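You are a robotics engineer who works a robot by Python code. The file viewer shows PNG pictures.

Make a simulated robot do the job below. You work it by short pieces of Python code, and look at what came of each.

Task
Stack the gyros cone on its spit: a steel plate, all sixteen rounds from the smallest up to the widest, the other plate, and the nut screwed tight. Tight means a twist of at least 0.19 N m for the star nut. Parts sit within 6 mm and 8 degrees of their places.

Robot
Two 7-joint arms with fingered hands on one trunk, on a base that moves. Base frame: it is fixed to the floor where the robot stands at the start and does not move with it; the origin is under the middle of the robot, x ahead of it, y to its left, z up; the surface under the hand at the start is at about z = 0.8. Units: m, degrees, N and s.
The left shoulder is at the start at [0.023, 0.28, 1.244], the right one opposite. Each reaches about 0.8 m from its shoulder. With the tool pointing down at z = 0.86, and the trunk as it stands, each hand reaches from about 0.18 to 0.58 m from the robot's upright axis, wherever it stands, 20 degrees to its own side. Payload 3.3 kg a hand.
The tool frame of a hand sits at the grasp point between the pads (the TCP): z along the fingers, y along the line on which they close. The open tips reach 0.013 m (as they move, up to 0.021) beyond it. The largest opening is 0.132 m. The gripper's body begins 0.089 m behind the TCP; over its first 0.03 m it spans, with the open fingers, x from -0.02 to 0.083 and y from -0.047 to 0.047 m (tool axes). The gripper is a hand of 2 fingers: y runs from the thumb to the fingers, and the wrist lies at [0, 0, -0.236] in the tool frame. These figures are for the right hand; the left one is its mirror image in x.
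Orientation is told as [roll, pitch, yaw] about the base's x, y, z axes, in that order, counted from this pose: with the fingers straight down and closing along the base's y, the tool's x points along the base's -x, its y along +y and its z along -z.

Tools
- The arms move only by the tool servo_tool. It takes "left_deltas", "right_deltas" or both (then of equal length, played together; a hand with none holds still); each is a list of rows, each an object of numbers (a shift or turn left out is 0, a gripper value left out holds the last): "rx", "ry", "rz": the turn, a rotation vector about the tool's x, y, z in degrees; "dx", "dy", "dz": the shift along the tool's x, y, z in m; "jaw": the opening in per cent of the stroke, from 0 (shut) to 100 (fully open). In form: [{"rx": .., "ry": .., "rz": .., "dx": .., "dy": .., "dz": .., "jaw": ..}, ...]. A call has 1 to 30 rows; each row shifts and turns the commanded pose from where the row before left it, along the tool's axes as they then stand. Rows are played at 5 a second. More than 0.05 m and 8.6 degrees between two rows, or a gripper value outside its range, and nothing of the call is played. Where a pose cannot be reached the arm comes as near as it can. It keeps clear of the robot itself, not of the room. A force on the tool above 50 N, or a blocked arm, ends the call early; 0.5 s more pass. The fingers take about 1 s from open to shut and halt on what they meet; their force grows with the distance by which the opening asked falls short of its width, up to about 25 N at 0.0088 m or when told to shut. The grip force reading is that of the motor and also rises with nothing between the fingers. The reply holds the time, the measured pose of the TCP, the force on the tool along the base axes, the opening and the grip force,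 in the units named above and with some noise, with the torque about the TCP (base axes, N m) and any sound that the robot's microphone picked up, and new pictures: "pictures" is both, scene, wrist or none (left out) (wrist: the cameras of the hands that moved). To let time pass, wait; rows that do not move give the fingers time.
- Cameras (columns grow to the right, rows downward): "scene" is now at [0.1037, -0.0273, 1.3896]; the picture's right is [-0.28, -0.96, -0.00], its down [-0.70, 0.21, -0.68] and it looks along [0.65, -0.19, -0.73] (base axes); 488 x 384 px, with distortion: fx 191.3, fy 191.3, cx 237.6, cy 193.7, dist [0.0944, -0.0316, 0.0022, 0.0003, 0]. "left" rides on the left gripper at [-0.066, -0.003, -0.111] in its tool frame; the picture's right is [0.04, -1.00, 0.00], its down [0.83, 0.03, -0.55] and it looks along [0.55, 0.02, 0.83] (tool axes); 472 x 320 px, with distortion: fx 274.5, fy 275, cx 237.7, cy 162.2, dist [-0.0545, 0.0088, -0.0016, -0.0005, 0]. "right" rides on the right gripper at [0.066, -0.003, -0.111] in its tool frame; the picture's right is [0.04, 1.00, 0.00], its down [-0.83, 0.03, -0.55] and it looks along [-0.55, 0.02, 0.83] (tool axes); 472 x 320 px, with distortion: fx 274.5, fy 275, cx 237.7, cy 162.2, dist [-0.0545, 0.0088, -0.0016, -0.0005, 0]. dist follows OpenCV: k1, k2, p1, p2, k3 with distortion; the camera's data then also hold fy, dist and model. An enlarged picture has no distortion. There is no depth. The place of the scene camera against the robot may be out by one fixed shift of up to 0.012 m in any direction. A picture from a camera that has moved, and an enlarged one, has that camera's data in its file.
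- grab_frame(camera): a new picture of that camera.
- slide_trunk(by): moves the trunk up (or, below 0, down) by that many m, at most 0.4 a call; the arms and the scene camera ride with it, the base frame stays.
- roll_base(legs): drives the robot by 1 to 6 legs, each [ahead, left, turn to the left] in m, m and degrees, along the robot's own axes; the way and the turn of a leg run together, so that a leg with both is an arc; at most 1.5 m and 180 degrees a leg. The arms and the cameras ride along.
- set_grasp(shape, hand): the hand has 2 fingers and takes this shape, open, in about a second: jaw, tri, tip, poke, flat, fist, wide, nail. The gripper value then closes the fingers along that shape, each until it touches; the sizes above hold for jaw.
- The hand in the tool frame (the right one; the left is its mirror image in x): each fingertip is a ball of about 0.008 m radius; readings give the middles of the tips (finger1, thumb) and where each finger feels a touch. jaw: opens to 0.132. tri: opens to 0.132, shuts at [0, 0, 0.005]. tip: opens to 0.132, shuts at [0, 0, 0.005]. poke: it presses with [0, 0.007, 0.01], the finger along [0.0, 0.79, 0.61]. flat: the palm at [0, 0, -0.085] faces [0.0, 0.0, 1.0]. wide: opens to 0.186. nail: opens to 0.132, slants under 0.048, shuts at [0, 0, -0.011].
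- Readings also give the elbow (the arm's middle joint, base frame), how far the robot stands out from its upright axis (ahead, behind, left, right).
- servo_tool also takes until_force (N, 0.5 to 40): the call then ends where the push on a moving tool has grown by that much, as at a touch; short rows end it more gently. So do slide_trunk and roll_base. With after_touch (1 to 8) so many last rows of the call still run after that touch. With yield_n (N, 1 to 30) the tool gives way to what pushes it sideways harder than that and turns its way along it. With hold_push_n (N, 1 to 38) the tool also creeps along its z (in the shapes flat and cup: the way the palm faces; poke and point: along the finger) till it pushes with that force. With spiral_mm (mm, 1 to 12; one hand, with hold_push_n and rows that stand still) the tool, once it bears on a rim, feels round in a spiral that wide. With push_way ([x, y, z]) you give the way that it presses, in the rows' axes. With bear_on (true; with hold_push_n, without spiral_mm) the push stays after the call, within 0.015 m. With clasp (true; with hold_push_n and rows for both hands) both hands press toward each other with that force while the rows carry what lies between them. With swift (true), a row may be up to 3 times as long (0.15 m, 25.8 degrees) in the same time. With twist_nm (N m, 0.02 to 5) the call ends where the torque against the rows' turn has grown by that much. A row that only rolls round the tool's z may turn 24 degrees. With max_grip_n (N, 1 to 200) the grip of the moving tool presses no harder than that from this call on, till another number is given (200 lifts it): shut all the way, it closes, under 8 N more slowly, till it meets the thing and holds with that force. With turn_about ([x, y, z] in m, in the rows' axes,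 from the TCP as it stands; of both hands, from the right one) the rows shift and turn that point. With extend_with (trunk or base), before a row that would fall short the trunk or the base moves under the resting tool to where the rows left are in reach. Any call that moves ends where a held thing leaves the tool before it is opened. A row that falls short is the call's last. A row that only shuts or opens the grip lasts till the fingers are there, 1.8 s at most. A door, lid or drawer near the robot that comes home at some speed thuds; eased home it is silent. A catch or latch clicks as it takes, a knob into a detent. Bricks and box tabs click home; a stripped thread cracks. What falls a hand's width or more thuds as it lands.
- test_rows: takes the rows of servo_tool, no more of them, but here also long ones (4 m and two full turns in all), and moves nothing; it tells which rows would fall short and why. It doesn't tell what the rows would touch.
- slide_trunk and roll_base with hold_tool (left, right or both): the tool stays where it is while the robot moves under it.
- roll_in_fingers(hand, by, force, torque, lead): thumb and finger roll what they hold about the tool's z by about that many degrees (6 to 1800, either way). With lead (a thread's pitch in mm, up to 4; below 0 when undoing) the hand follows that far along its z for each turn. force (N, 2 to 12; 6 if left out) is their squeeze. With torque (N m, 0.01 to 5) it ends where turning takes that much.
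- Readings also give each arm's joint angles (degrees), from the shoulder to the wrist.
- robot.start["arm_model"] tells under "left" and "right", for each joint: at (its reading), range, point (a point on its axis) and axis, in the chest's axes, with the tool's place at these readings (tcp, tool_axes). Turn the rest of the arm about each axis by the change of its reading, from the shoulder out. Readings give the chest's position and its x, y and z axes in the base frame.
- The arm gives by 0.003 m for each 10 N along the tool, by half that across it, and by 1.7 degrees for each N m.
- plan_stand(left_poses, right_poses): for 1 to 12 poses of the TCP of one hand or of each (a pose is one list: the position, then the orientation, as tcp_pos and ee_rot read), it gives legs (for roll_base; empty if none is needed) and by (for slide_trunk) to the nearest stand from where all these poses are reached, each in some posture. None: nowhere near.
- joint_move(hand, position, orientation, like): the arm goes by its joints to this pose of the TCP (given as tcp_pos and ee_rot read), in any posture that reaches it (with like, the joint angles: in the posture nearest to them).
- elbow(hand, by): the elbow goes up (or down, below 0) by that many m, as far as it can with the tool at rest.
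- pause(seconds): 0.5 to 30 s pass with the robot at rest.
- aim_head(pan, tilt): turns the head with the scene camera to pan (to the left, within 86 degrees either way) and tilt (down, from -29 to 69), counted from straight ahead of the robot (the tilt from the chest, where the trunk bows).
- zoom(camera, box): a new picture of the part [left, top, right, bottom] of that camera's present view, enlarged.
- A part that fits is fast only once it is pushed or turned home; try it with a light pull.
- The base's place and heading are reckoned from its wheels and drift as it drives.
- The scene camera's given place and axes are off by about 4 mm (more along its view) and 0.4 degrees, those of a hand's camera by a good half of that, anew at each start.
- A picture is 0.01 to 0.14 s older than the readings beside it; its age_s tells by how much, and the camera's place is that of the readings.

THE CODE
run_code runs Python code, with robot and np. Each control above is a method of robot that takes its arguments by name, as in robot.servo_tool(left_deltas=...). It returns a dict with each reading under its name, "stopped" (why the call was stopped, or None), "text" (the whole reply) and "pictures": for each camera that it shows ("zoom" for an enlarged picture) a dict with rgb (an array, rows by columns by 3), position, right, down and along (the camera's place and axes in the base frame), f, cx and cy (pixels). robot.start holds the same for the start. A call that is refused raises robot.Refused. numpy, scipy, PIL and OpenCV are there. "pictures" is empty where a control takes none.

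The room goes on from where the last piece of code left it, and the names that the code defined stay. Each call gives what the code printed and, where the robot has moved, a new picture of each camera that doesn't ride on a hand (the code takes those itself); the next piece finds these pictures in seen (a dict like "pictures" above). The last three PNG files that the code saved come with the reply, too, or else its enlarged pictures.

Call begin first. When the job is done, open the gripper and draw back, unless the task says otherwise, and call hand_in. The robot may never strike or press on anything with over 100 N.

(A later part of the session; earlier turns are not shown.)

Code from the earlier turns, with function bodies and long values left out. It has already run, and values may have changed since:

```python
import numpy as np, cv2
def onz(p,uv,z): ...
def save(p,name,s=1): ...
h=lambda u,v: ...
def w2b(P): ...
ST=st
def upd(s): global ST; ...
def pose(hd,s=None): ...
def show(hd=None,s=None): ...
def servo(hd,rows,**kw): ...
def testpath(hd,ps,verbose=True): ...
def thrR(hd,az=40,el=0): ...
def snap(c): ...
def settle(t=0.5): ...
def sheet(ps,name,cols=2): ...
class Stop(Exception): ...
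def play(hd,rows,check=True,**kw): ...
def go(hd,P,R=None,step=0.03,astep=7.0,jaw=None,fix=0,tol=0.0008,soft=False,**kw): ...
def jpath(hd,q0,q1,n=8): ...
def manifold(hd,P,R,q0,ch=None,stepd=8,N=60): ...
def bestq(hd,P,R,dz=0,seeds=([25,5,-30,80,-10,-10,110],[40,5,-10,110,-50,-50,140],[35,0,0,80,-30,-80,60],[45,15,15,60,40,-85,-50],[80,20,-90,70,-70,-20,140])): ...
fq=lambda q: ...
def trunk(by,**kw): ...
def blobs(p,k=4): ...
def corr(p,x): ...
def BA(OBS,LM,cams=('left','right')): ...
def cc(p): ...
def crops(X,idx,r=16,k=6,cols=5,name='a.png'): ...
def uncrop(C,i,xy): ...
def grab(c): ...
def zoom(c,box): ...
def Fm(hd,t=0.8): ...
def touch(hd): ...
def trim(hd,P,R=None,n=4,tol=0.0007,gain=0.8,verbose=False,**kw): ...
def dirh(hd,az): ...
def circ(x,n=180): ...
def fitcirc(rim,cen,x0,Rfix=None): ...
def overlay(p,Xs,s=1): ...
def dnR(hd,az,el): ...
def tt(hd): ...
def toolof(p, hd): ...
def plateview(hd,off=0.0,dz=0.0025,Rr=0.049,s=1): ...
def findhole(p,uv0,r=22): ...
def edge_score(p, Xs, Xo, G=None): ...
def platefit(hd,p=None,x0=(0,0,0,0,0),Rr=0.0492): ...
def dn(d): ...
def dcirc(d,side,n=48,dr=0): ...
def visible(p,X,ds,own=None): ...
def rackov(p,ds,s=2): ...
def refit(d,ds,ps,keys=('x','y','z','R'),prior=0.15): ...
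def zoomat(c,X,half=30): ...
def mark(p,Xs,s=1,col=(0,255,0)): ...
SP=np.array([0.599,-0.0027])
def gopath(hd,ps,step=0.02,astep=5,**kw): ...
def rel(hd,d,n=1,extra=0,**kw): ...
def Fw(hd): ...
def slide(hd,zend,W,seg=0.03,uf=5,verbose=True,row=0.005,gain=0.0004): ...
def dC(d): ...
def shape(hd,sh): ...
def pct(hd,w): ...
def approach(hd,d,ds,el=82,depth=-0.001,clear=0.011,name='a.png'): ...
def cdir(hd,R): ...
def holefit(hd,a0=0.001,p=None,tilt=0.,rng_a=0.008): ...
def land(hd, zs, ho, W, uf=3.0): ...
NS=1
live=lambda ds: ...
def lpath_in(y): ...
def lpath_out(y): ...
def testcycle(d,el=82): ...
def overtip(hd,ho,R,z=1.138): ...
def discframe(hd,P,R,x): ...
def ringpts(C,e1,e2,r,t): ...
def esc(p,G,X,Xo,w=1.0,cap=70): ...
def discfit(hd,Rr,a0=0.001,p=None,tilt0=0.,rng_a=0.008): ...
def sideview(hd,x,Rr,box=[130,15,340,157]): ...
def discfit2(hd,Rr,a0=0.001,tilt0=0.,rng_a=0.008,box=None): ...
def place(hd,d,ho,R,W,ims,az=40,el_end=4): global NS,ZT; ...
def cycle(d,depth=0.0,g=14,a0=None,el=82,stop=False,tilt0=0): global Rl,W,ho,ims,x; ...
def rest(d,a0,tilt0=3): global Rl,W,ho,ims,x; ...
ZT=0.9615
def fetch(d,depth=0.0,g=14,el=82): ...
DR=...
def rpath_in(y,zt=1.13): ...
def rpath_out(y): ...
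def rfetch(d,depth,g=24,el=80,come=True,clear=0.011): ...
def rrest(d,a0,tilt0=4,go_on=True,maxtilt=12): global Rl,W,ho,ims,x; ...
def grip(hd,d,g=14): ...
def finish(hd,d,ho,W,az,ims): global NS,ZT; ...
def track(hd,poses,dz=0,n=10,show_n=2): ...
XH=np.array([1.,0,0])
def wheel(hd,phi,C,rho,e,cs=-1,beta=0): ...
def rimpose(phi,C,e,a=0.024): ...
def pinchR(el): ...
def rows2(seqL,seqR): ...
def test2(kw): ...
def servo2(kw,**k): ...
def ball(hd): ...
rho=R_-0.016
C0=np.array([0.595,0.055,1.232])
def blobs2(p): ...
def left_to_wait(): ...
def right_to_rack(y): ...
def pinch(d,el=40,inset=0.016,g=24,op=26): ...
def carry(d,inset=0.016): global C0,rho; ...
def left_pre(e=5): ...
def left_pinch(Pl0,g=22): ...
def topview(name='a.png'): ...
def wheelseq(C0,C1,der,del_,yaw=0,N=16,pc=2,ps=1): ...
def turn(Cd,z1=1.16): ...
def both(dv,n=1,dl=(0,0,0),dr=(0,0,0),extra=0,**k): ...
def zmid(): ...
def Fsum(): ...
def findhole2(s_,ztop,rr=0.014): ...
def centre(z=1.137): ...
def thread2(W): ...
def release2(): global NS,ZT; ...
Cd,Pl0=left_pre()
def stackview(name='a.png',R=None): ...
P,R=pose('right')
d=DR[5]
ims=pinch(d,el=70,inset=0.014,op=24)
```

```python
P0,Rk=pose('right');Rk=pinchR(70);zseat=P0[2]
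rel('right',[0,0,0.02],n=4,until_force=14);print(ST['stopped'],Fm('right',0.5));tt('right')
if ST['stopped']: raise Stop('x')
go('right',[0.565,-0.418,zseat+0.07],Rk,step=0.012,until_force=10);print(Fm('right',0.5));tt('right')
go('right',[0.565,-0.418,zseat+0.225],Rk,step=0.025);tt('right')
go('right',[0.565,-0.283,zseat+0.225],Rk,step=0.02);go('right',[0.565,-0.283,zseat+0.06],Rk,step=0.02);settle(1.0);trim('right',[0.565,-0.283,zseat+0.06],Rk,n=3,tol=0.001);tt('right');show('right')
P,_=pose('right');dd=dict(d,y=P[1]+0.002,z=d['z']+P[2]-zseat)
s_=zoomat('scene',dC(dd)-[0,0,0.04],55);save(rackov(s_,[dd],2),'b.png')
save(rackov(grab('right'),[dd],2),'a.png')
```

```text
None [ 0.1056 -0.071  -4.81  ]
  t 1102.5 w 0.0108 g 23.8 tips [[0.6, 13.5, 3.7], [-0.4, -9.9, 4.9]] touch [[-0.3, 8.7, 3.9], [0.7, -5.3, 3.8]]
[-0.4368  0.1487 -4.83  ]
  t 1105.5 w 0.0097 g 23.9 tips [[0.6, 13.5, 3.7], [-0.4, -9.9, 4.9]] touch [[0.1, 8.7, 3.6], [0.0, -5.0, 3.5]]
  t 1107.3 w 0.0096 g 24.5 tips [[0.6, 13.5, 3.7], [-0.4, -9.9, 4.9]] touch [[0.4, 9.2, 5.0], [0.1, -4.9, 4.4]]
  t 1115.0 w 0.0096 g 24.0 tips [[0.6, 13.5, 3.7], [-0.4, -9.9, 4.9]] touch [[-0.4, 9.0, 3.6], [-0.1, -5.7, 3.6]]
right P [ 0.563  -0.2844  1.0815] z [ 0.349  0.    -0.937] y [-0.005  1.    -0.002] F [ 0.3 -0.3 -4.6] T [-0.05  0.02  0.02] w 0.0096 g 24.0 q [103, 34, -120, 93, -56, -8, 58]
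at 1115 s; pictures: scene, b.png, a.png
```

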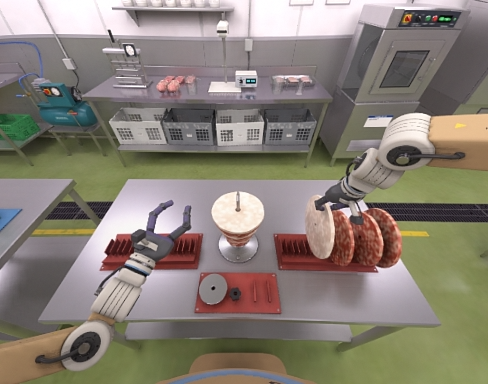

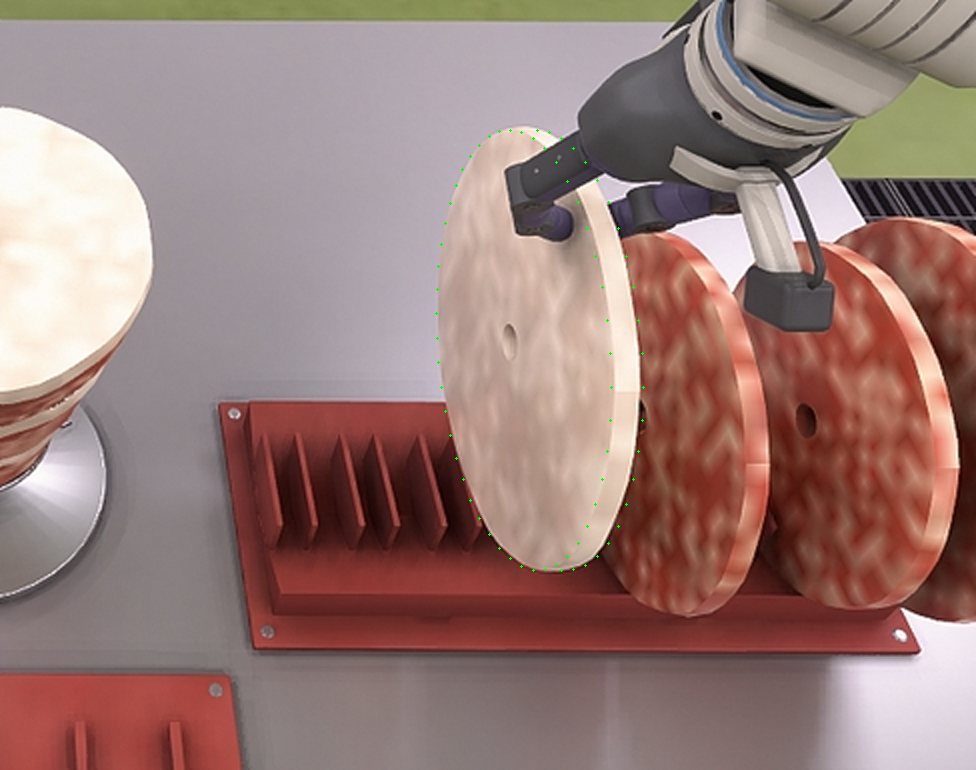

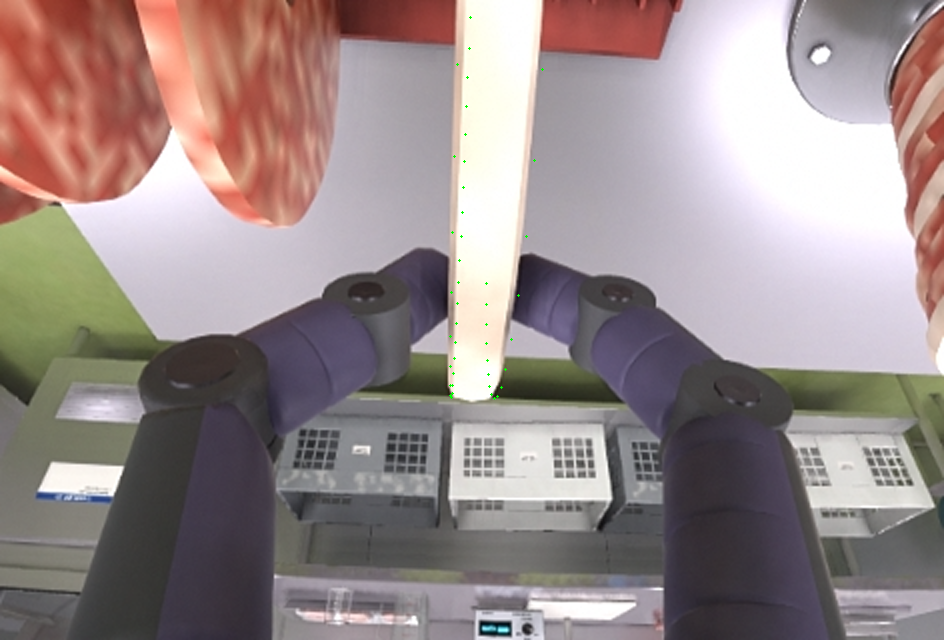

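```python
print(onz(s_,[h(281,519),h(315,520),h(362,520),h(398,521),h(444,521),h(480,521),h(266,434),h(298,434),h(343,435),h(376,435),h(421,436)],0.85))
s2=zoomat('scene',[0.55,-0.25,0.85],28);save(s2['rgb'],'a.png')
d2=dict(dd);print(refit(d2,[d2],[s_,grab('right')],keys=('x','y','z','lean'),prior=0),d2,dd)
```

```text
[[ 0.5435 -0.1785  0.85  ]
 [ 0.5429 -0.1975  0.85  ]
 [ 0.5429 -0.2238  0.85  ]
 [ 0.5422 -0.2439  0.85  ]
 [ 0.5422 -0.2697  0.85  ]
 [ 0.5422 -0.2899  0.85  ]
 [ 0.5983 -0.1785  0.85  ]
 [ 0.5983 -0.1974  0.85  ]
 [ 0.5976 -0.2238  0.85  ]
 [ 0.5976 -0.2433  0.85  ]
 [ 0.5969 -0.2697  0.85  ]]
7.614135265350342 {'x': 0.5695000000000001, 'y': np.float64(-0.2839327245570508), 'R': 0.108, 'lean': 0.5, 'z': np.float64(0.9820319999999999)} {'x': 0.5665000000000001, 'y': np.float64(-0.2824327245570508), 'R': 0.108, 'lean': 0.0, 'z': np.float64(0.984532)}
at 1115 s; pictures: a.png
```

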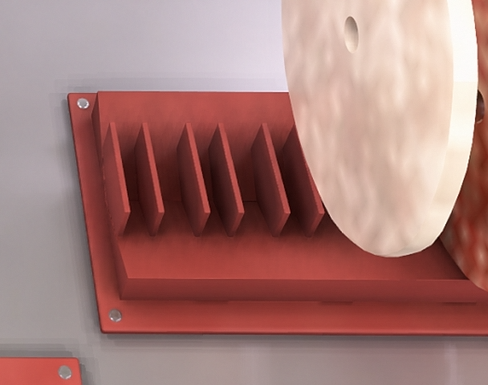

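```python
rel('right',[0.002,0.0037,-0.018],n=4,extra=2);P,_=pose('right');print(P)
dd=dict(d,y=P[1]+0.001,z=d['z']+P[2]-zseat)
s2=zoomat('scene',[0.55,-0.27,0.86],28);save(rackov(s2,[dd],2),'a.png')
rel('right',[0,0,-0.025],n=8,until_force=2.5);print(ST['stopped'],pose('right')[0],pose('right')[0][2]-zseat,Fm('right',0.5))
s2=zoomat('scene',[0.55,-0.27,0.86],28);save(s2['rgb'],'b.png')
```

```text
[ 0.5648 -0.2806  1.0629]
stopped in row 5 (right hand): the force on the tool changed by as much as was asked; the commanded pose now lies on the row's line, as far along as the tool got [ 0.5663 -0.281   1.0565] 0.03499999999999992 [-0.2332  0.046  -3.58  ]
at 1118 s; pictures: scene, a.png, b.png
```

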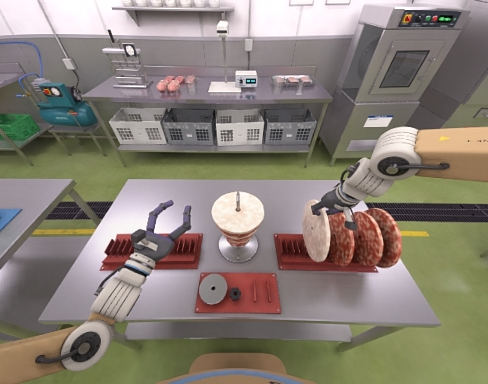

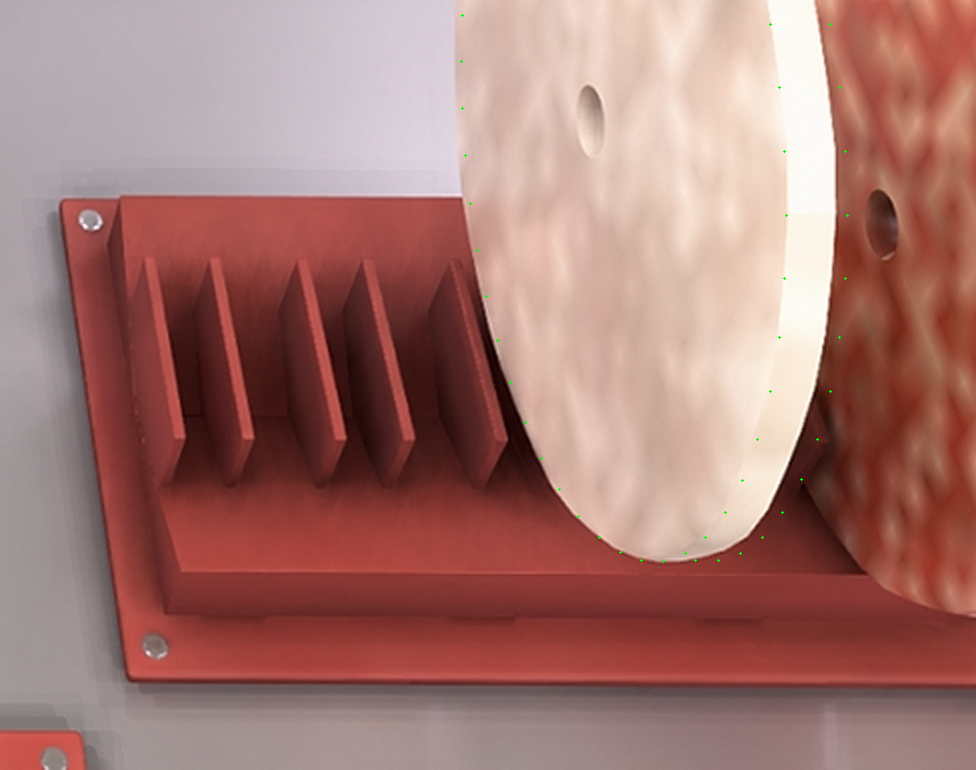

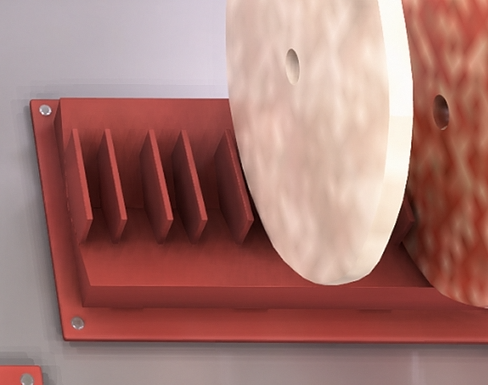

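```python
s2=zoomat('scene',[0.57,-0.275,0.85],14);save(cv2.resize(s2['rgb'],None,fx=2,fy=2,interpolation=cv2.INTER_CUBIC),'a.png')
rel('right',[0,0,0.004],n=2);rel('right',[0,0.002,0],n=1,extra=2);print(pose('right')[0])
rel('right',[0,0,-0.022],n=8,until_force=2.5);print(ST['stopped'],pose('right')[0],pose('right')[0][2]-zseat,Fm('right',0.5))
s2=zoomat('scene',[0.55,-0.27,0.86],28);save(s2['rgb'],'b.png')
```

```text
[ 0.5666 -0.2791  1.0601]
stopped in row 4 (right hand): the force on the tool changed by as much as was asked; the commanded pose now lies on the row's line, as far along as the tool got [ 0.5664 -0.2772  1.0558] 0.0343 [ 0.0362 -0.2884 -3.69  ]
at 1121 s; pictures: scene, a.png, b.png
```

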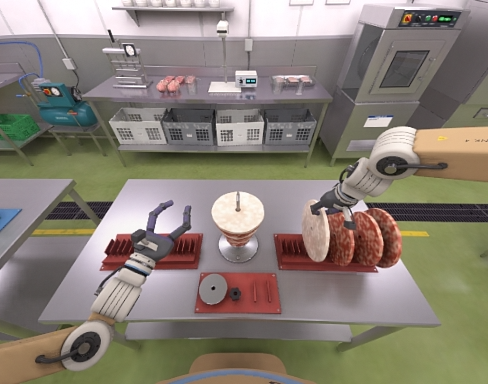

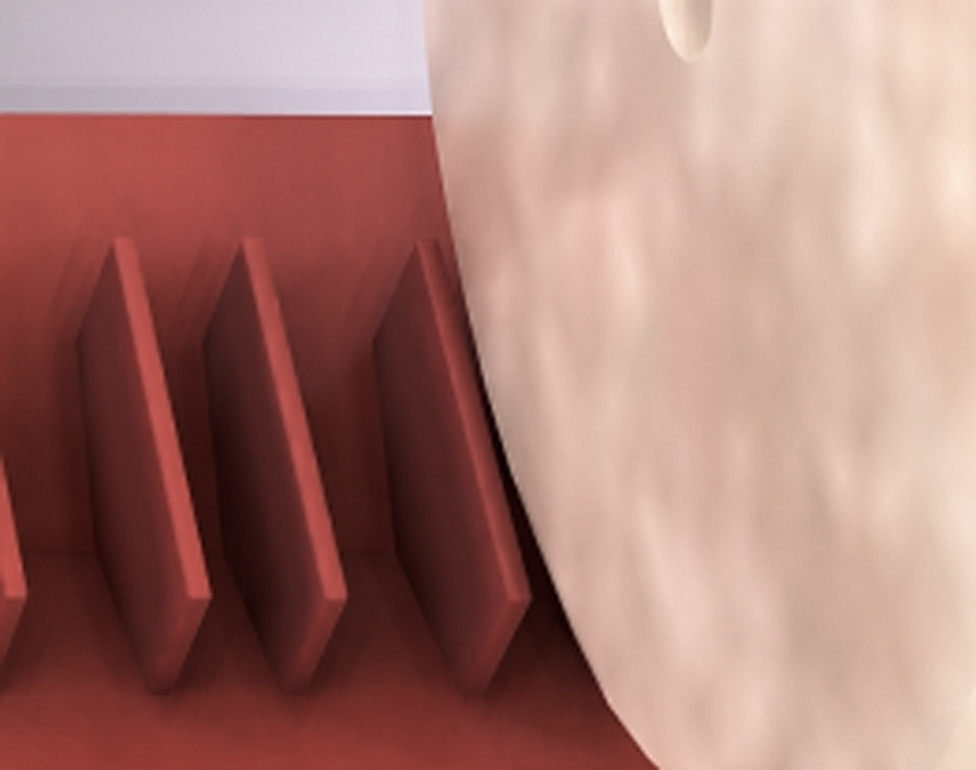

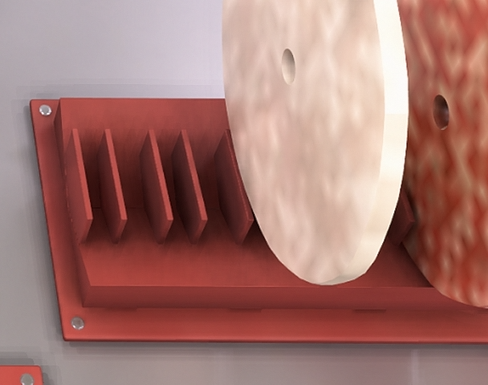

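```python
rel('right',[0,-0.001,0.002],n=2,extra=1);print(pose('right')[0],Fw('right'))
P,R=pose('right');rel('right',[0,-0.2797-P[1],0],n=1,extra=2);print(pose('right')[0],Fw('right'))
s2=zoomat('scene',[0.57,-0.275,0.85],14);save(s2['rgb'],'a.png')
rel('right',[0,0,-0.012],n=6,until_force=2.5);print(ST['stopped'],pose('right')[0],pose('right')[0][2]-zseat,Fm('right',0.5))
s2=zoomat('scene',[0.57,-0.275,0.85],14);save(s2['rgb'],'b.png')
```

```text
[ 0.5665 -0.2786  1.0585] [-0.5888 -0.1155 -4.5   ]
[ 0.5669 -0.2809  1.0582] [-0.0193  0.0981 -5.5   ]
stopped in row 3 (right hand): the force on the tool changed by as much as was asked; the commanded pose now lies on the row's line, as far along as the tool got [ 0.5668 -0.2827  1.0563] 0.03479999999999994 [-0.0083 -0.1137 -4.65  ]
at 1125 s; pictures: scene, a.png, b.png
```

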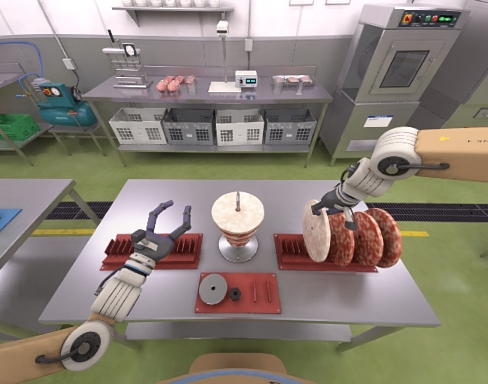

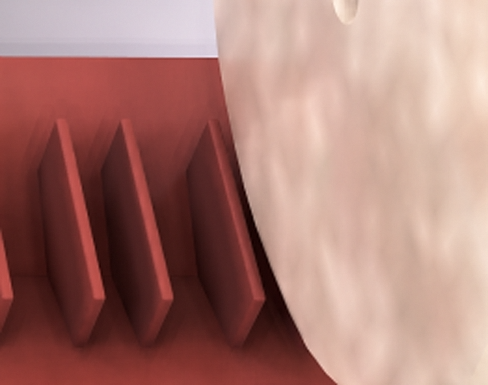

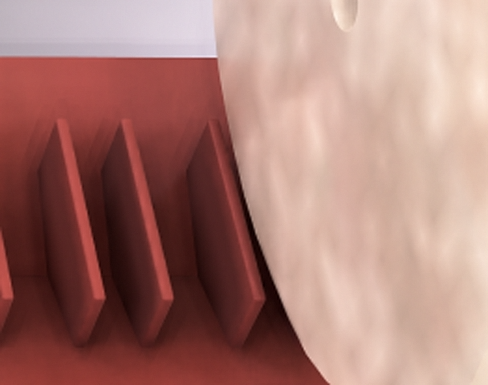

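```python
rel('right',[0,0,0.002],n=1);rel('right',[0,0.001,0],n=1,extra=3)
s2=zoomat('scene',[0.57,-0.275,0.85],14);save(s2['rgb'],'a.png')
rel('right',[0,0,-0.012],n=6,until_force=3);print(ST['stopped'],pose('right')[0],pose('right')[0][2]-zseat,Fm('right',0.5))
s2=zoomat('scene',[0.57,-0.275,0.85],14);save(s2['rgb'],'b.png')
```

```text
stopped in row 3 (right hand): the force on the tool changed by as much as was asked; the commanded pose now lies on the row's line, as far along as the tool got [ 0.5674 -0.2785  1.0563] 0.03479999999999994 [-0.2436 -0.1089 -3.12  ]
at 1127 s; pictures: scene, a.png, b.png
```

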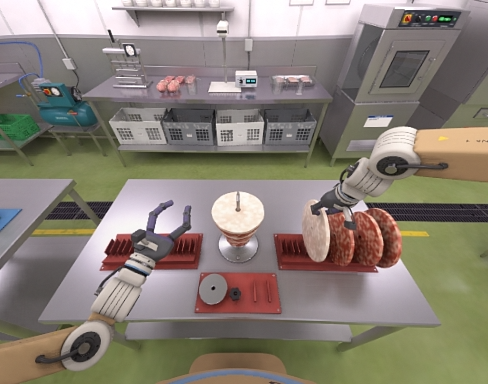

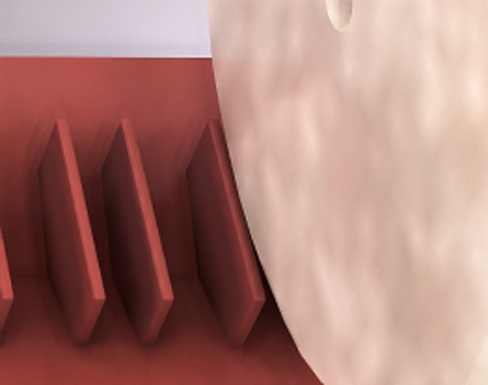

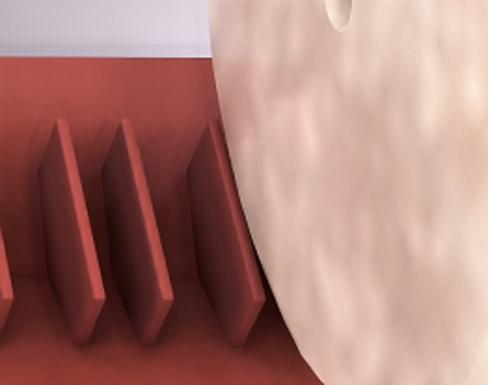

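```python
rel('right',[0,0,0.003],n=1);rel('right',[0,-0.003,0],n=2,extra=3)
s2=zoomat('scene',[0.57,-0.275,0.85],14);save(s2['rgb'],'a.png')
rel('right',[0,0,-0.012],n=6,until_force=3);print(ST['stopped'],pose('right')[0],pose('right')[0][2]-zseat,Fm('right',0.5))
s2=zoomat('scene',[0.57,-0.275,0.85],14);save(s2['rgb'],'b.png')
```

```text
None [ 0.5673 -0.2807  1.0467] 0.02519999999999989 [ 0.014   0.0843 -5.03  ]
at 1131 s; pictures: scene, a.png, b.png
```

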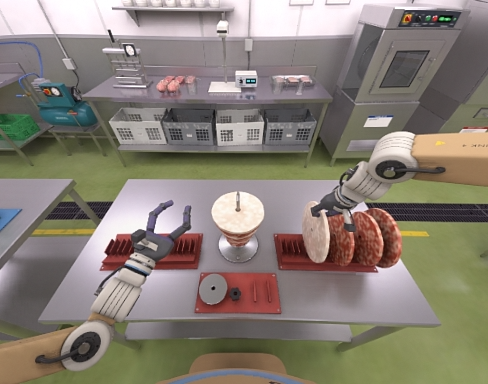

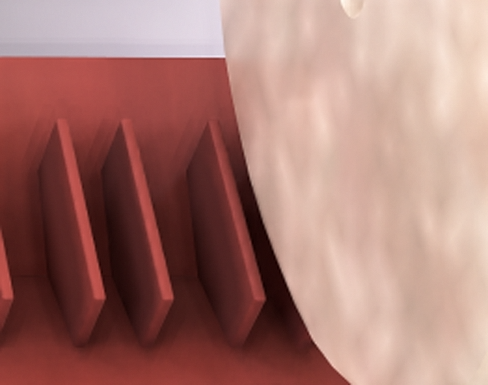

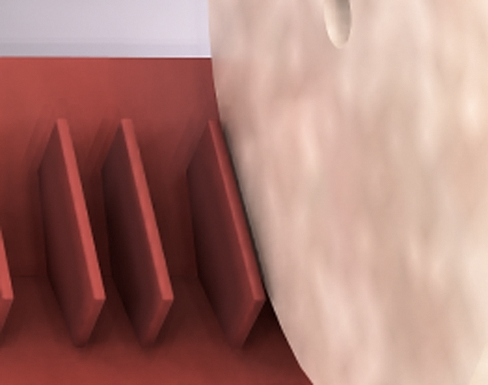

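```python
rel('right',[0,0,-0.032],n=10,until_force=4.5);print(ST['stopped'],pose('right')[0],pose('right')[0][2]-zseat,Fm('right',0.5))
P,R=pose('right')
if abs(P[2]-zseat)<0.005:
    servo('right',[dict(jaw=13),{},{}],max_grip_n=200);servo('right',[dict(jaw=24),{}]);print(Fw('right'));p=grab('right')
    rel('right',[0,0,0.03],n=3);p2=grab('right');rel('right',[0,0,0.04],n=2)
    d['y']=-0.2805;d['x']=0.568
    sheet([rackov(p,live(DR),1),rackov(p2,live(DR),1)],'a.png')
```

```text
stopped in row 10 (right hand): the force on the tool changed by as much as was asked; the commanded pose now lies on the row's line, as far along as the tool got [ 0.5671 -0.2833  1.0238] 0.0022999999999999687 [-0.1537 -0.2034 -3.68  ]
[ 0.1559 -0.2751  0.9   ]
at 1138 s; pictures: scene, a.png
```

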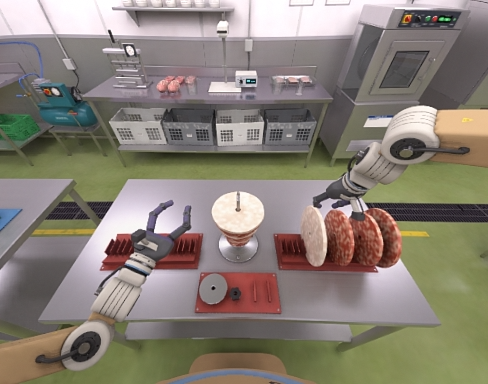

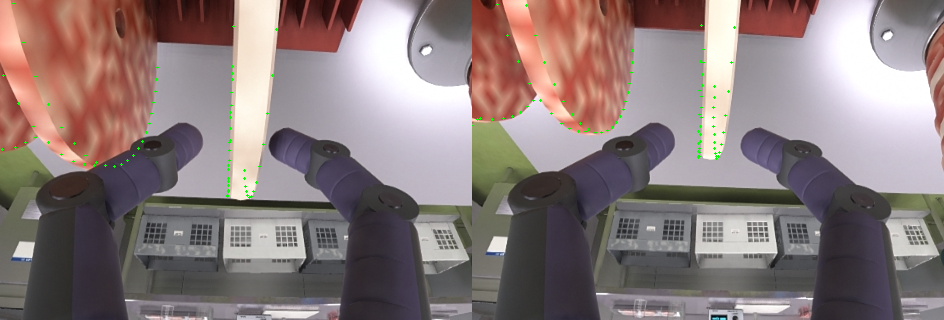

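```python
d=DR[7];Rk=pinchR(70)
go('right',[0.564,-0.40,1.10],Rk);go('right',[0.564,d['y'],1.09],Rk)
ims=pinch(d,el=70,inset=0.014,op=24)
save(np.hstack([ims[0],ims[1],ims[2]['rgb']]),'a.png')
```

```text
[ 0.0001  0.0001 -0.001 ]
  t 1145.0 w 0.033 g 0.1 tips [[0.4, 24.0, 4.6], [-0.3, -24.1, 3.6]] touch None
  t 1147.5 w 0.0121 g 23.8 tips [[-0.3, 12.5, 4.0], [-0.3, -10.7, 3.1]] touch [[-0.3, 7.6, 3.5], [-0.1, -6.3, 3.5]]
right P [ 0.5645 -0.511   1.0136] z [ 0.34   0.001 -0.94 ] y [0.003 1.    0.002] F [-0.  -0.9 -0.1] T [ 0.03 -0.   -0.01] w 0.0121 g 23.8 q [92, 53, -123, 65, -41, 8, 19]
at 1148 s; pictures: scene, a.png
```

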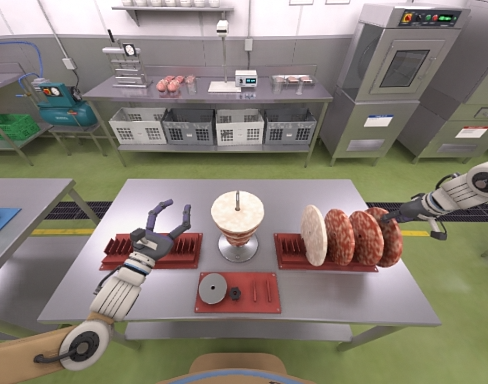

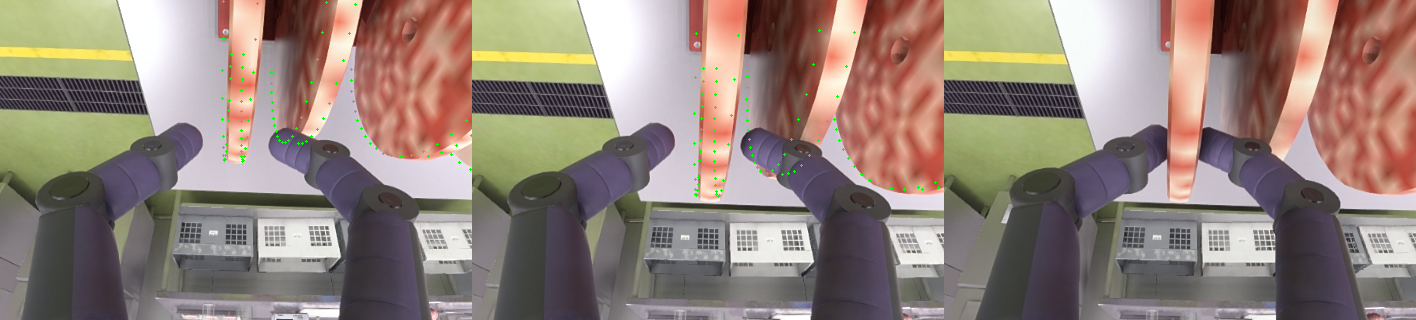

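```python
P0,_=pose('right');zseat=P0[2];y0=-0.511
print(testpath('right',[([0.565,y0,zseat+0.1],Rk),([0.565,y0,zseat+0.24],Rk),([0.565,-0.35,zseat+0.24],Rk),([0.566,-0.19,zseat+0.24],Rk),([0.566,-0.19,zseat+0.12],Rk),([0.566,-0.19,zseat],Rk)],False)[:300])
rel('right',[0,0,0.02],n=4,until_force=14);print(ST['stopped'],Fm('right',0.5));tt('right')
if ST['stopped']: raise Stop('x')
go('right',[0.565,y0,zseat+0.07],Rk,step=0.012,until_force=10);print(Fm('right',0.5));tt('right')
go('right',[0.565,y0,zseat+0.24],Rk,step=0.025);tt('right');show('right')
go('right',[0.566,-0.19,zseat+0.24],Rk,step=0.02);show('right');go('right',[0.566,-0.19,zseat+0.055],Rk,step=0.02);settle(1.0);go('right',[0.566,-0.19,zseat+0.04],Rk,step=0.005,until_force=3);settle(0.6);tt('right');show('right')
P,_=pose('right');dd=dict(d,y=P[1]+0.001,z=d['z']+P[2]-zseat)
s_=zoomat('scene',dC(dd)-[0,0,0.04],45);save(rackov(s_,[dd],2),'a.png')
s2=zoomat('scene',[0.57,-0.184,0.85],14);save(s2['rgb'],'b.png')
```

```text
every row is in reach
None [-0.1016  0.1024 -4.63  ]
  t 1149.4 w 0.0113 g 24.2 tips [[-0.3, 12.5, 4.0], [0.0, -10.8, 3.5]] touch [[0.6, 8.1, 4.2], [0.4, -4.8, 4.6]]
[-0.1641  0.1614 -5.14  ]
  t 1153.0 w 0.0112 g 24.4 tips [[-0.3, 12.5, 4.0], [0.0, -10.8, 3.5]] touch [[1.0, 8.5, 4.1], [0.3, -5.0, 3.4]]
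  t 1154.9 w 0.0112 g 23.8 tips [[-0.3, 12.5, 4.0], [0.0, -10.8, 3.5]] touch [[0.4, 8.1, 4.5], [0.2, -4.8, 3.5]]
right P [ 0.563  -0.5137  1.2566] z [ 0.35  -0.004 -0.937] y [-0.002  1.    -0.005] F [-0.3  0.3 -6.1] T [-0.01  0.01  0.03] w 0.0112 g 23.8 q [126, 51, -123, 64, -76, 17, 13]
right P [ 0.5679 -0.19    1.2514] z [ 0.34   0.003 -0.94 ] y [-0.001  1.     0.003] F [ 0.1  0.3 -5.1] T [-0.01  0.02  0.  ] w 0.0112 g 24.3 q [124, 18, -114, 87, -71, 14, 69]
  t 1164.5 w 0.0112 g 24.1 tips [[-0.3, 12.5, 4.0], [0.0, -10.8, 3.5]] touch [[0.1, 7.4, 4.1], [0.1, -4.9, 3.7]]
right P [ 0.5637 -0.192   1.0541] z [ 0.34   0.001 -0.94 ] y [0.001 1.    0.002] F [-0.6  0.1 -5.4] T [-0.01  0.01 -0.01] w 0.0112 g 24.1 q [101, 17, -123, 88, -54, -8, 71]
at 1165 s; pictures: scene, a.png, b.png
```

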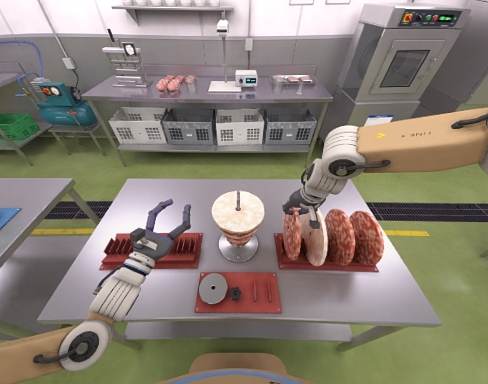

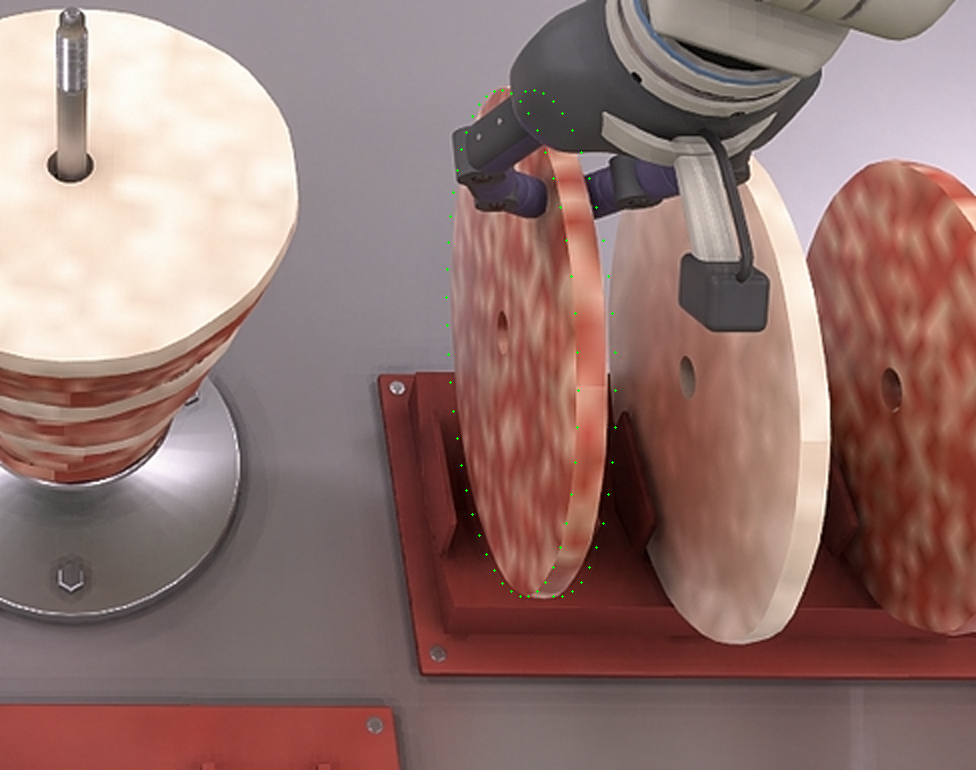

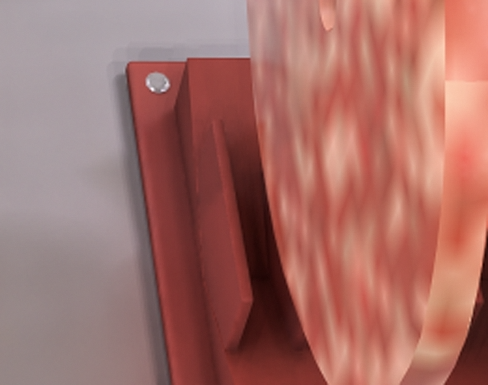

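```python
rel('right',[0.001,0.0045,-0.002],n=2,extra=3)
s2=zoomat('scene',[0.57,-0.184,0.85],14);save(s2['rgb'],'a.png')
rel('right',[0,0,-0.014],n=7,until_force=3);print(ST['stopped'],pose('right')[0],pose('right')[0][2]-zseat,Fm('right',0.5))
s2=zoomat('scene',[0.57,-0.184,0.85],14);save(s2['rgb'],'b.png')
```

```text
None [ 0.5669 -0.1873  1.0376] 0.02400000000000002 [-0.0562  0.1826 -5.08  ]
at 1168 s; pictures: scene, a.png, b.png
```

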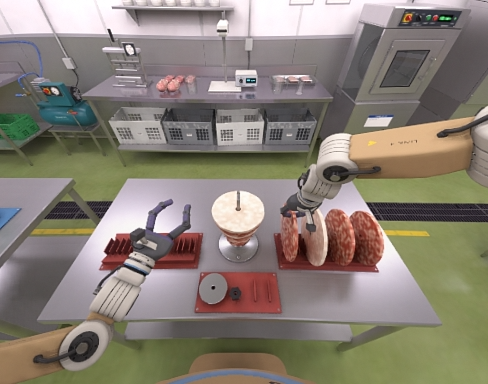

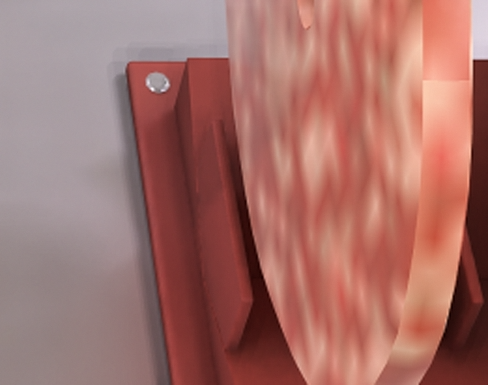

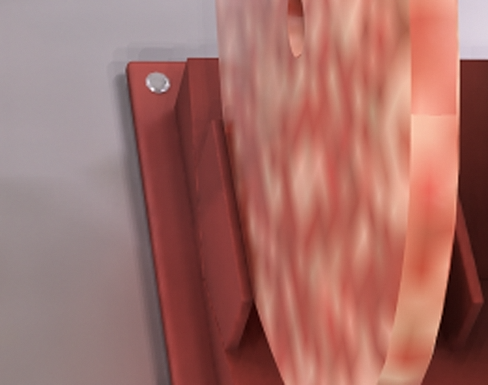

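```python
rel('right',[0,0,-0.032],n=10,until_force=4.5);print(ST['stopped'],pose('right')[0],pose('right')[0][2]-zseat,Fm('right',0.5))
P,R=pose('right')
if abs(P[2]-zseat)>0.005: raise Stop('not seated')
servo('right',[dict(jaw=13),{},{}],max_grip_n=200);servo('right',[dict(jaw=26),{}]);print(Fw('right'))
rel('right',[0,0,0.03],n=3);p2=grab('right');rel('right',[0,0,0.06],n=3)
d['y']=-0.187;d['x']=0.568
save(rackov(p2,live(DR),2),'a.png')
d=DR[6]
gopath('right',[([0.56,-0.30,1.12],pinchR(55)),([0.56,d['y'],1.10],pinchR(40))],step=0.035,astep=8);show('right')
```

```text
stopped in row 9 (right hand): the force on the tool changed by as much as was asked; the commanded pose now lies on the row's line, as far along as the tool got [ 0.5677 -0.1856  1.0163] 0.0026999999999999247 [-0.0931 -0.2527 -3.96  ]
[-0.5292  0.1     0.1   ]
right P [ 0.5622 -0.4669  1.102 ] z [ 0.764  0.004 -0.645] y [-0.002  1.     0.003] F [-0.4 -0.5  0.2] T [ 0.   -0.01  0.01] w 0.0337 g 0.1 q [97, 78, -124, 106, -15, -24, 14]
at 1178 s; pictures: scene, a.png
```

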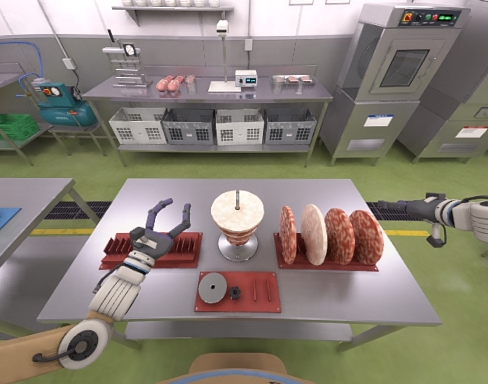

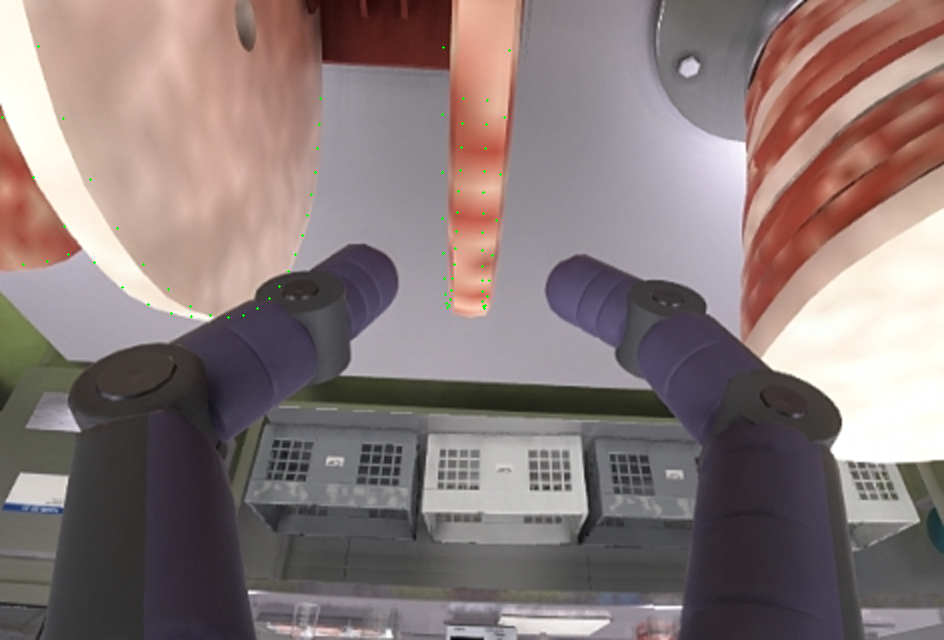

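```python
print(ST['right_elbow'] if 'right_elbow' in ST else [k for k in ST])
upd(robot.elbow(hand='right',by=-0.15));show('right');print(ST['text'][:200])
```

```text
[0.0729, -0.7071, 1.3945]
right P [ 0.5618 -0.466   1.1011] z [ 0.765  0.006 -0.644] y [-0.004  1.     0.004] F [-0.6 -0.1  0.4] T [-0.01  0.03  0.01] w 0.0337 g 0.1 q [9, 55, 1, 103, -50, -34, -13]
time: 1180.4
left_tcp_pos: [0.5569, -0.0639, 1.1404]
left_ee_rot: [177.9, -81.9, 151.1]
left_ft_force: [0.3, 0.0, 0.1]
left_ft_torque: [0.0, 0.05, 0.0]
left_gripper_width: 0.0396
left_grip_force: 0.1
at 1180 s; pictures: scene
```

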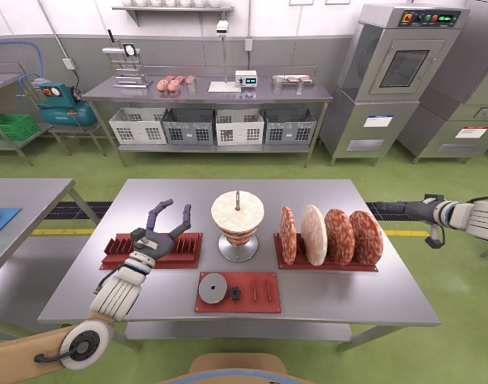

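```python
d['y']=-0.464
ims=pinch(d)
save(np.hstack([ims[0],ims[1],ims[2]['rgb']]),'a.png')
```

```text
[ 0.0007  0.0003 -0.0005]
  t 1184.9 w 0.0337 g 0.0 tips [[-0.5, 24.4, 5.2], [0.1, -26.6, 4.7]] touch None
  t 1186.7 w 0.0095 g 23.8 tips [[-0.4, 13.0, 3.8], [-0.4, -9.8, 4.5]] touch [[0.3, 8.8, 3.8], [0.2, -4.4, 3.7]]
right P [ 0.5644 -0.4634  0.9909] z [ 0.764 -0.001 -0.645] y [0.002 1.    0.001] F [1.1 0.4 0.1] T [ 0.   -0.01 -0.03] w 0.0095 g 23.8 q [4, 46, -8, 89, -27, -28, -35]
at 1187 s; pictures: scene, a.png
```

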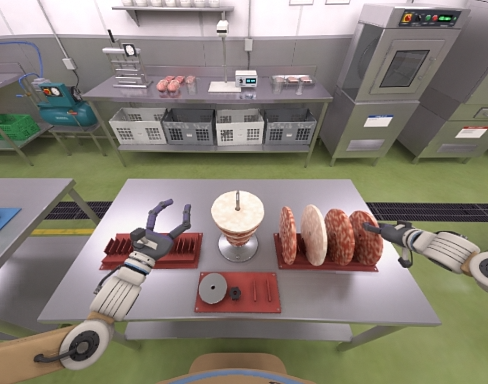

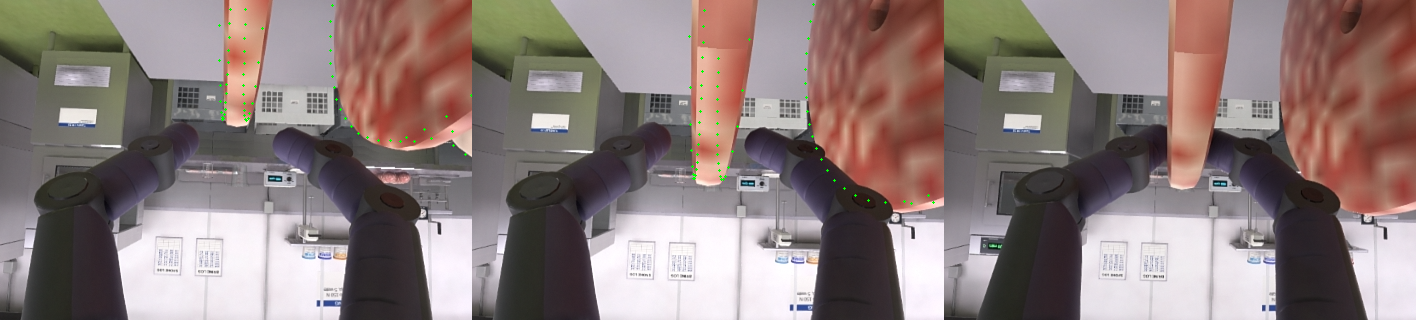

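```python
def carry(d,inset=0.016):
    global C0,rho
    rho=d['R']-inset
    rel('right',[0,0,0.02],n=4,until_force=14)
    if ST['stopped']: raise Stop(ST['stopped'])
    rel('right',[0,0,0.04],n=4);print(Fm('right',0.5));tt('right');d['gone']=True
    zc=1.14+d['R'];y=d['y'];C0=np.array([0.595,0.055,1.235]);z1=max(1.06,ZT+0.02)+d['R']
    ps=[wheel('right',0,[0.57,y,z1],rho,36),wheel('right',0,[0.585,max(y,-0.22),zc],rho,30),wheel('right',0,[0.595,0.045,zc],rho,30),wheel('right',0,C0,rho,30)]
    gopath('right',ps,step=0.03,astep=6)
    settle(1.0);tt('right');show('right')
carry(d)
Cd,Pl0=left_pre();print(Cd)
sheet([grab('left'),grab('right')],'a.png')
```

```text
[-0.2341 -0.7287 -4.25  ]
  t 1189.8 w 0.0095 g 24.3 tips [[-0.4, 13.0, 3.8], [-0.4, -9.8, 4.5]] touch [[0.4, 9.3, 4.8], [0.5, -5.5, 4.1]]
Traceback (most recent call last):
  File "code150", line 11, in <module>
    carry(d)
    ~~~~~^^^
  File "code150", line 9, in carry
    gopath('right',ps,step=0.03,astep=6)
    ~~~~~~^^^^^^^^^^^^^^^^^^^^^^^^^^^^^^
  File "code80", line 7, in gopath
    s=play(hd,rows[i:i+30],**kw)
  File "code20", line 7, in play
    if 'every row is in reach' not in t: raise Stop(t)
                                         ^^^^^^^^^^^^^
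Stop: right hand would fall short: row 24, 25, 26 (row 24: the arm would meet the robot's body; short by 0.01 m and 0.0 degrees; another posture of the arm reaches the last pose; with extend_with the robot looks for a place from which the rows are in reach)
right fingertips at the last pose, as now bent (base frame): [[0.611, -0.177, 1.316], [0.607, -0.199, 1.316]]
at 1190 s; pictures: scene
```

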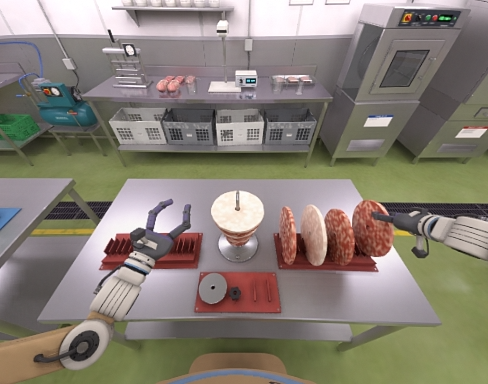

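```python
def carry2(d):
    zc=1.14+d['R'];y=d['y'];z1=max(1.06,ZT+0.02)+d['R']
    ps=[wheel('right',0,[0.57,y,z1],rho,36),wheel('right',0,[0.585,max(y,-0.22),zc],rho,30)]
    gopath('right',ps,step=0.03,astep=6);show('right')
    ps=[wheel('right',0,[0.595,-0.08,zc],rho,30),wheel('right',0,[0.595,0.045,zc],rho,30),wheel('right',0,C0,rho,30)]
    for k in range(4):
        t=testpath('right',ps,False);print(t[:150])
        if 'every' in t: break
        upd(robot.elbow(hand='right',by=0.05));show('right')
    gopath('right',ps,step=0.03,astep=6)
    settle(1.0);tt('right');show('right')
carry2(d)
```

```text
right P [ 0.5817 -0.2229  1.3183] z [ 0.863  0.001 -0.505] y [0.001 1.    0.004] F [ 0.3  0.3 -3.7] T [-0.    0.06  0.01] w 0.0094 g 23.6 q [117, 34, -97, 124, -84, -37, 90]
right hand would fall short: row 2, 3 (row 2: the arm would meet the robot's body; short by 0.042 m and 0.0 degrees; another posture of the arm reache
right P [ 0.5818 -0.2212  1.3178] z [ 0.865 -0.001 -0.502] y [0.002 1.    0.003] F [ 0.6  0.2 -4.6] T [0.01 0.03 0.  ] w 0.0094 g 23.9 q [132, 30, -118, 125, -67, -34, 92]
right hand would fall short: row 2, 3 (row 2: the arm would meet the robot's body; short by 0.042 m and 0.0 degrees; another posture of the arm reache
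right P [ 0.582  -0.2213  1.3177] z [ 0.863  0.003 -0.505] y [-0.001  1.     0.004] F [ 0.3 -0.4 -3.9] T [-0.01  0.04 -0.01] w 0.0096 g 24.0 q [144, 21, -137, 126, -50, -32, 96]
right hand would fall short: row 2, 3 (row 2: the arm would meet the robot's body; short by 0.052 m and 0.0 degrees; another posture of the arm reache
right P [ 0.5814 -0.2209  1.3177] z [ 0.865 -0.001 -0.502] y [0.002 1.    0.003] F [ 0.3 -0.5 -3.4] T [0.01 0.06 0.01] w 0.0096 g 23.8 q [149, 14, -146, 126, -40, -31, 98]
right hand would fall short: row 2, 3 (row 2: the arm would meet the robot's body; short by 0.052 m and 0.0 degrees; another posture of the arm reache
right P [ 0.5813 -0.2215  1.3184] z [ 0.863  0.003 -0.505] y [-0.001  1.     0.004] F [ 0.3  0.2 -4. ] T [0.01 0.01 0.02] w 0.0096 g 23.8 q [149, 15, -146, 126, -40, -31, 98]
Traceback (most recent call last):
  File "code151", line 12, in <module>
    carry2(d)
    ~~~~~~^^^
  File "code151", line 10, in carry2
    gopath('right',ps,step=0.03,astep=6)
    ~~~~~~^^^^^^^^^^^^^^^^^^^^^^^^^^^^^^
  File "code80", line 7, in gopath
    s=play(hd,rows[i:i+30],**kw)
  File "code20", line 7, in play
    if 'every row is in reach' not in t: raise Stop(t)
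                                         ^^^^^^^^^^^^^
Stop: right hand would fall short: row 9, 10, 11 (row 9: the arm would meet the robot's body; short by 0.025 m and 0.0 degrees; another posture of the arm reaches the last pose; with extend_with the robot looks for a place from which the rows are in reach)
right fingertips at the last pose, as now bent (base frame): [[0.611, -0.175, 1.315], [0.606, -0.197, 1.315]]
at 1197 s; pictures: scene
```

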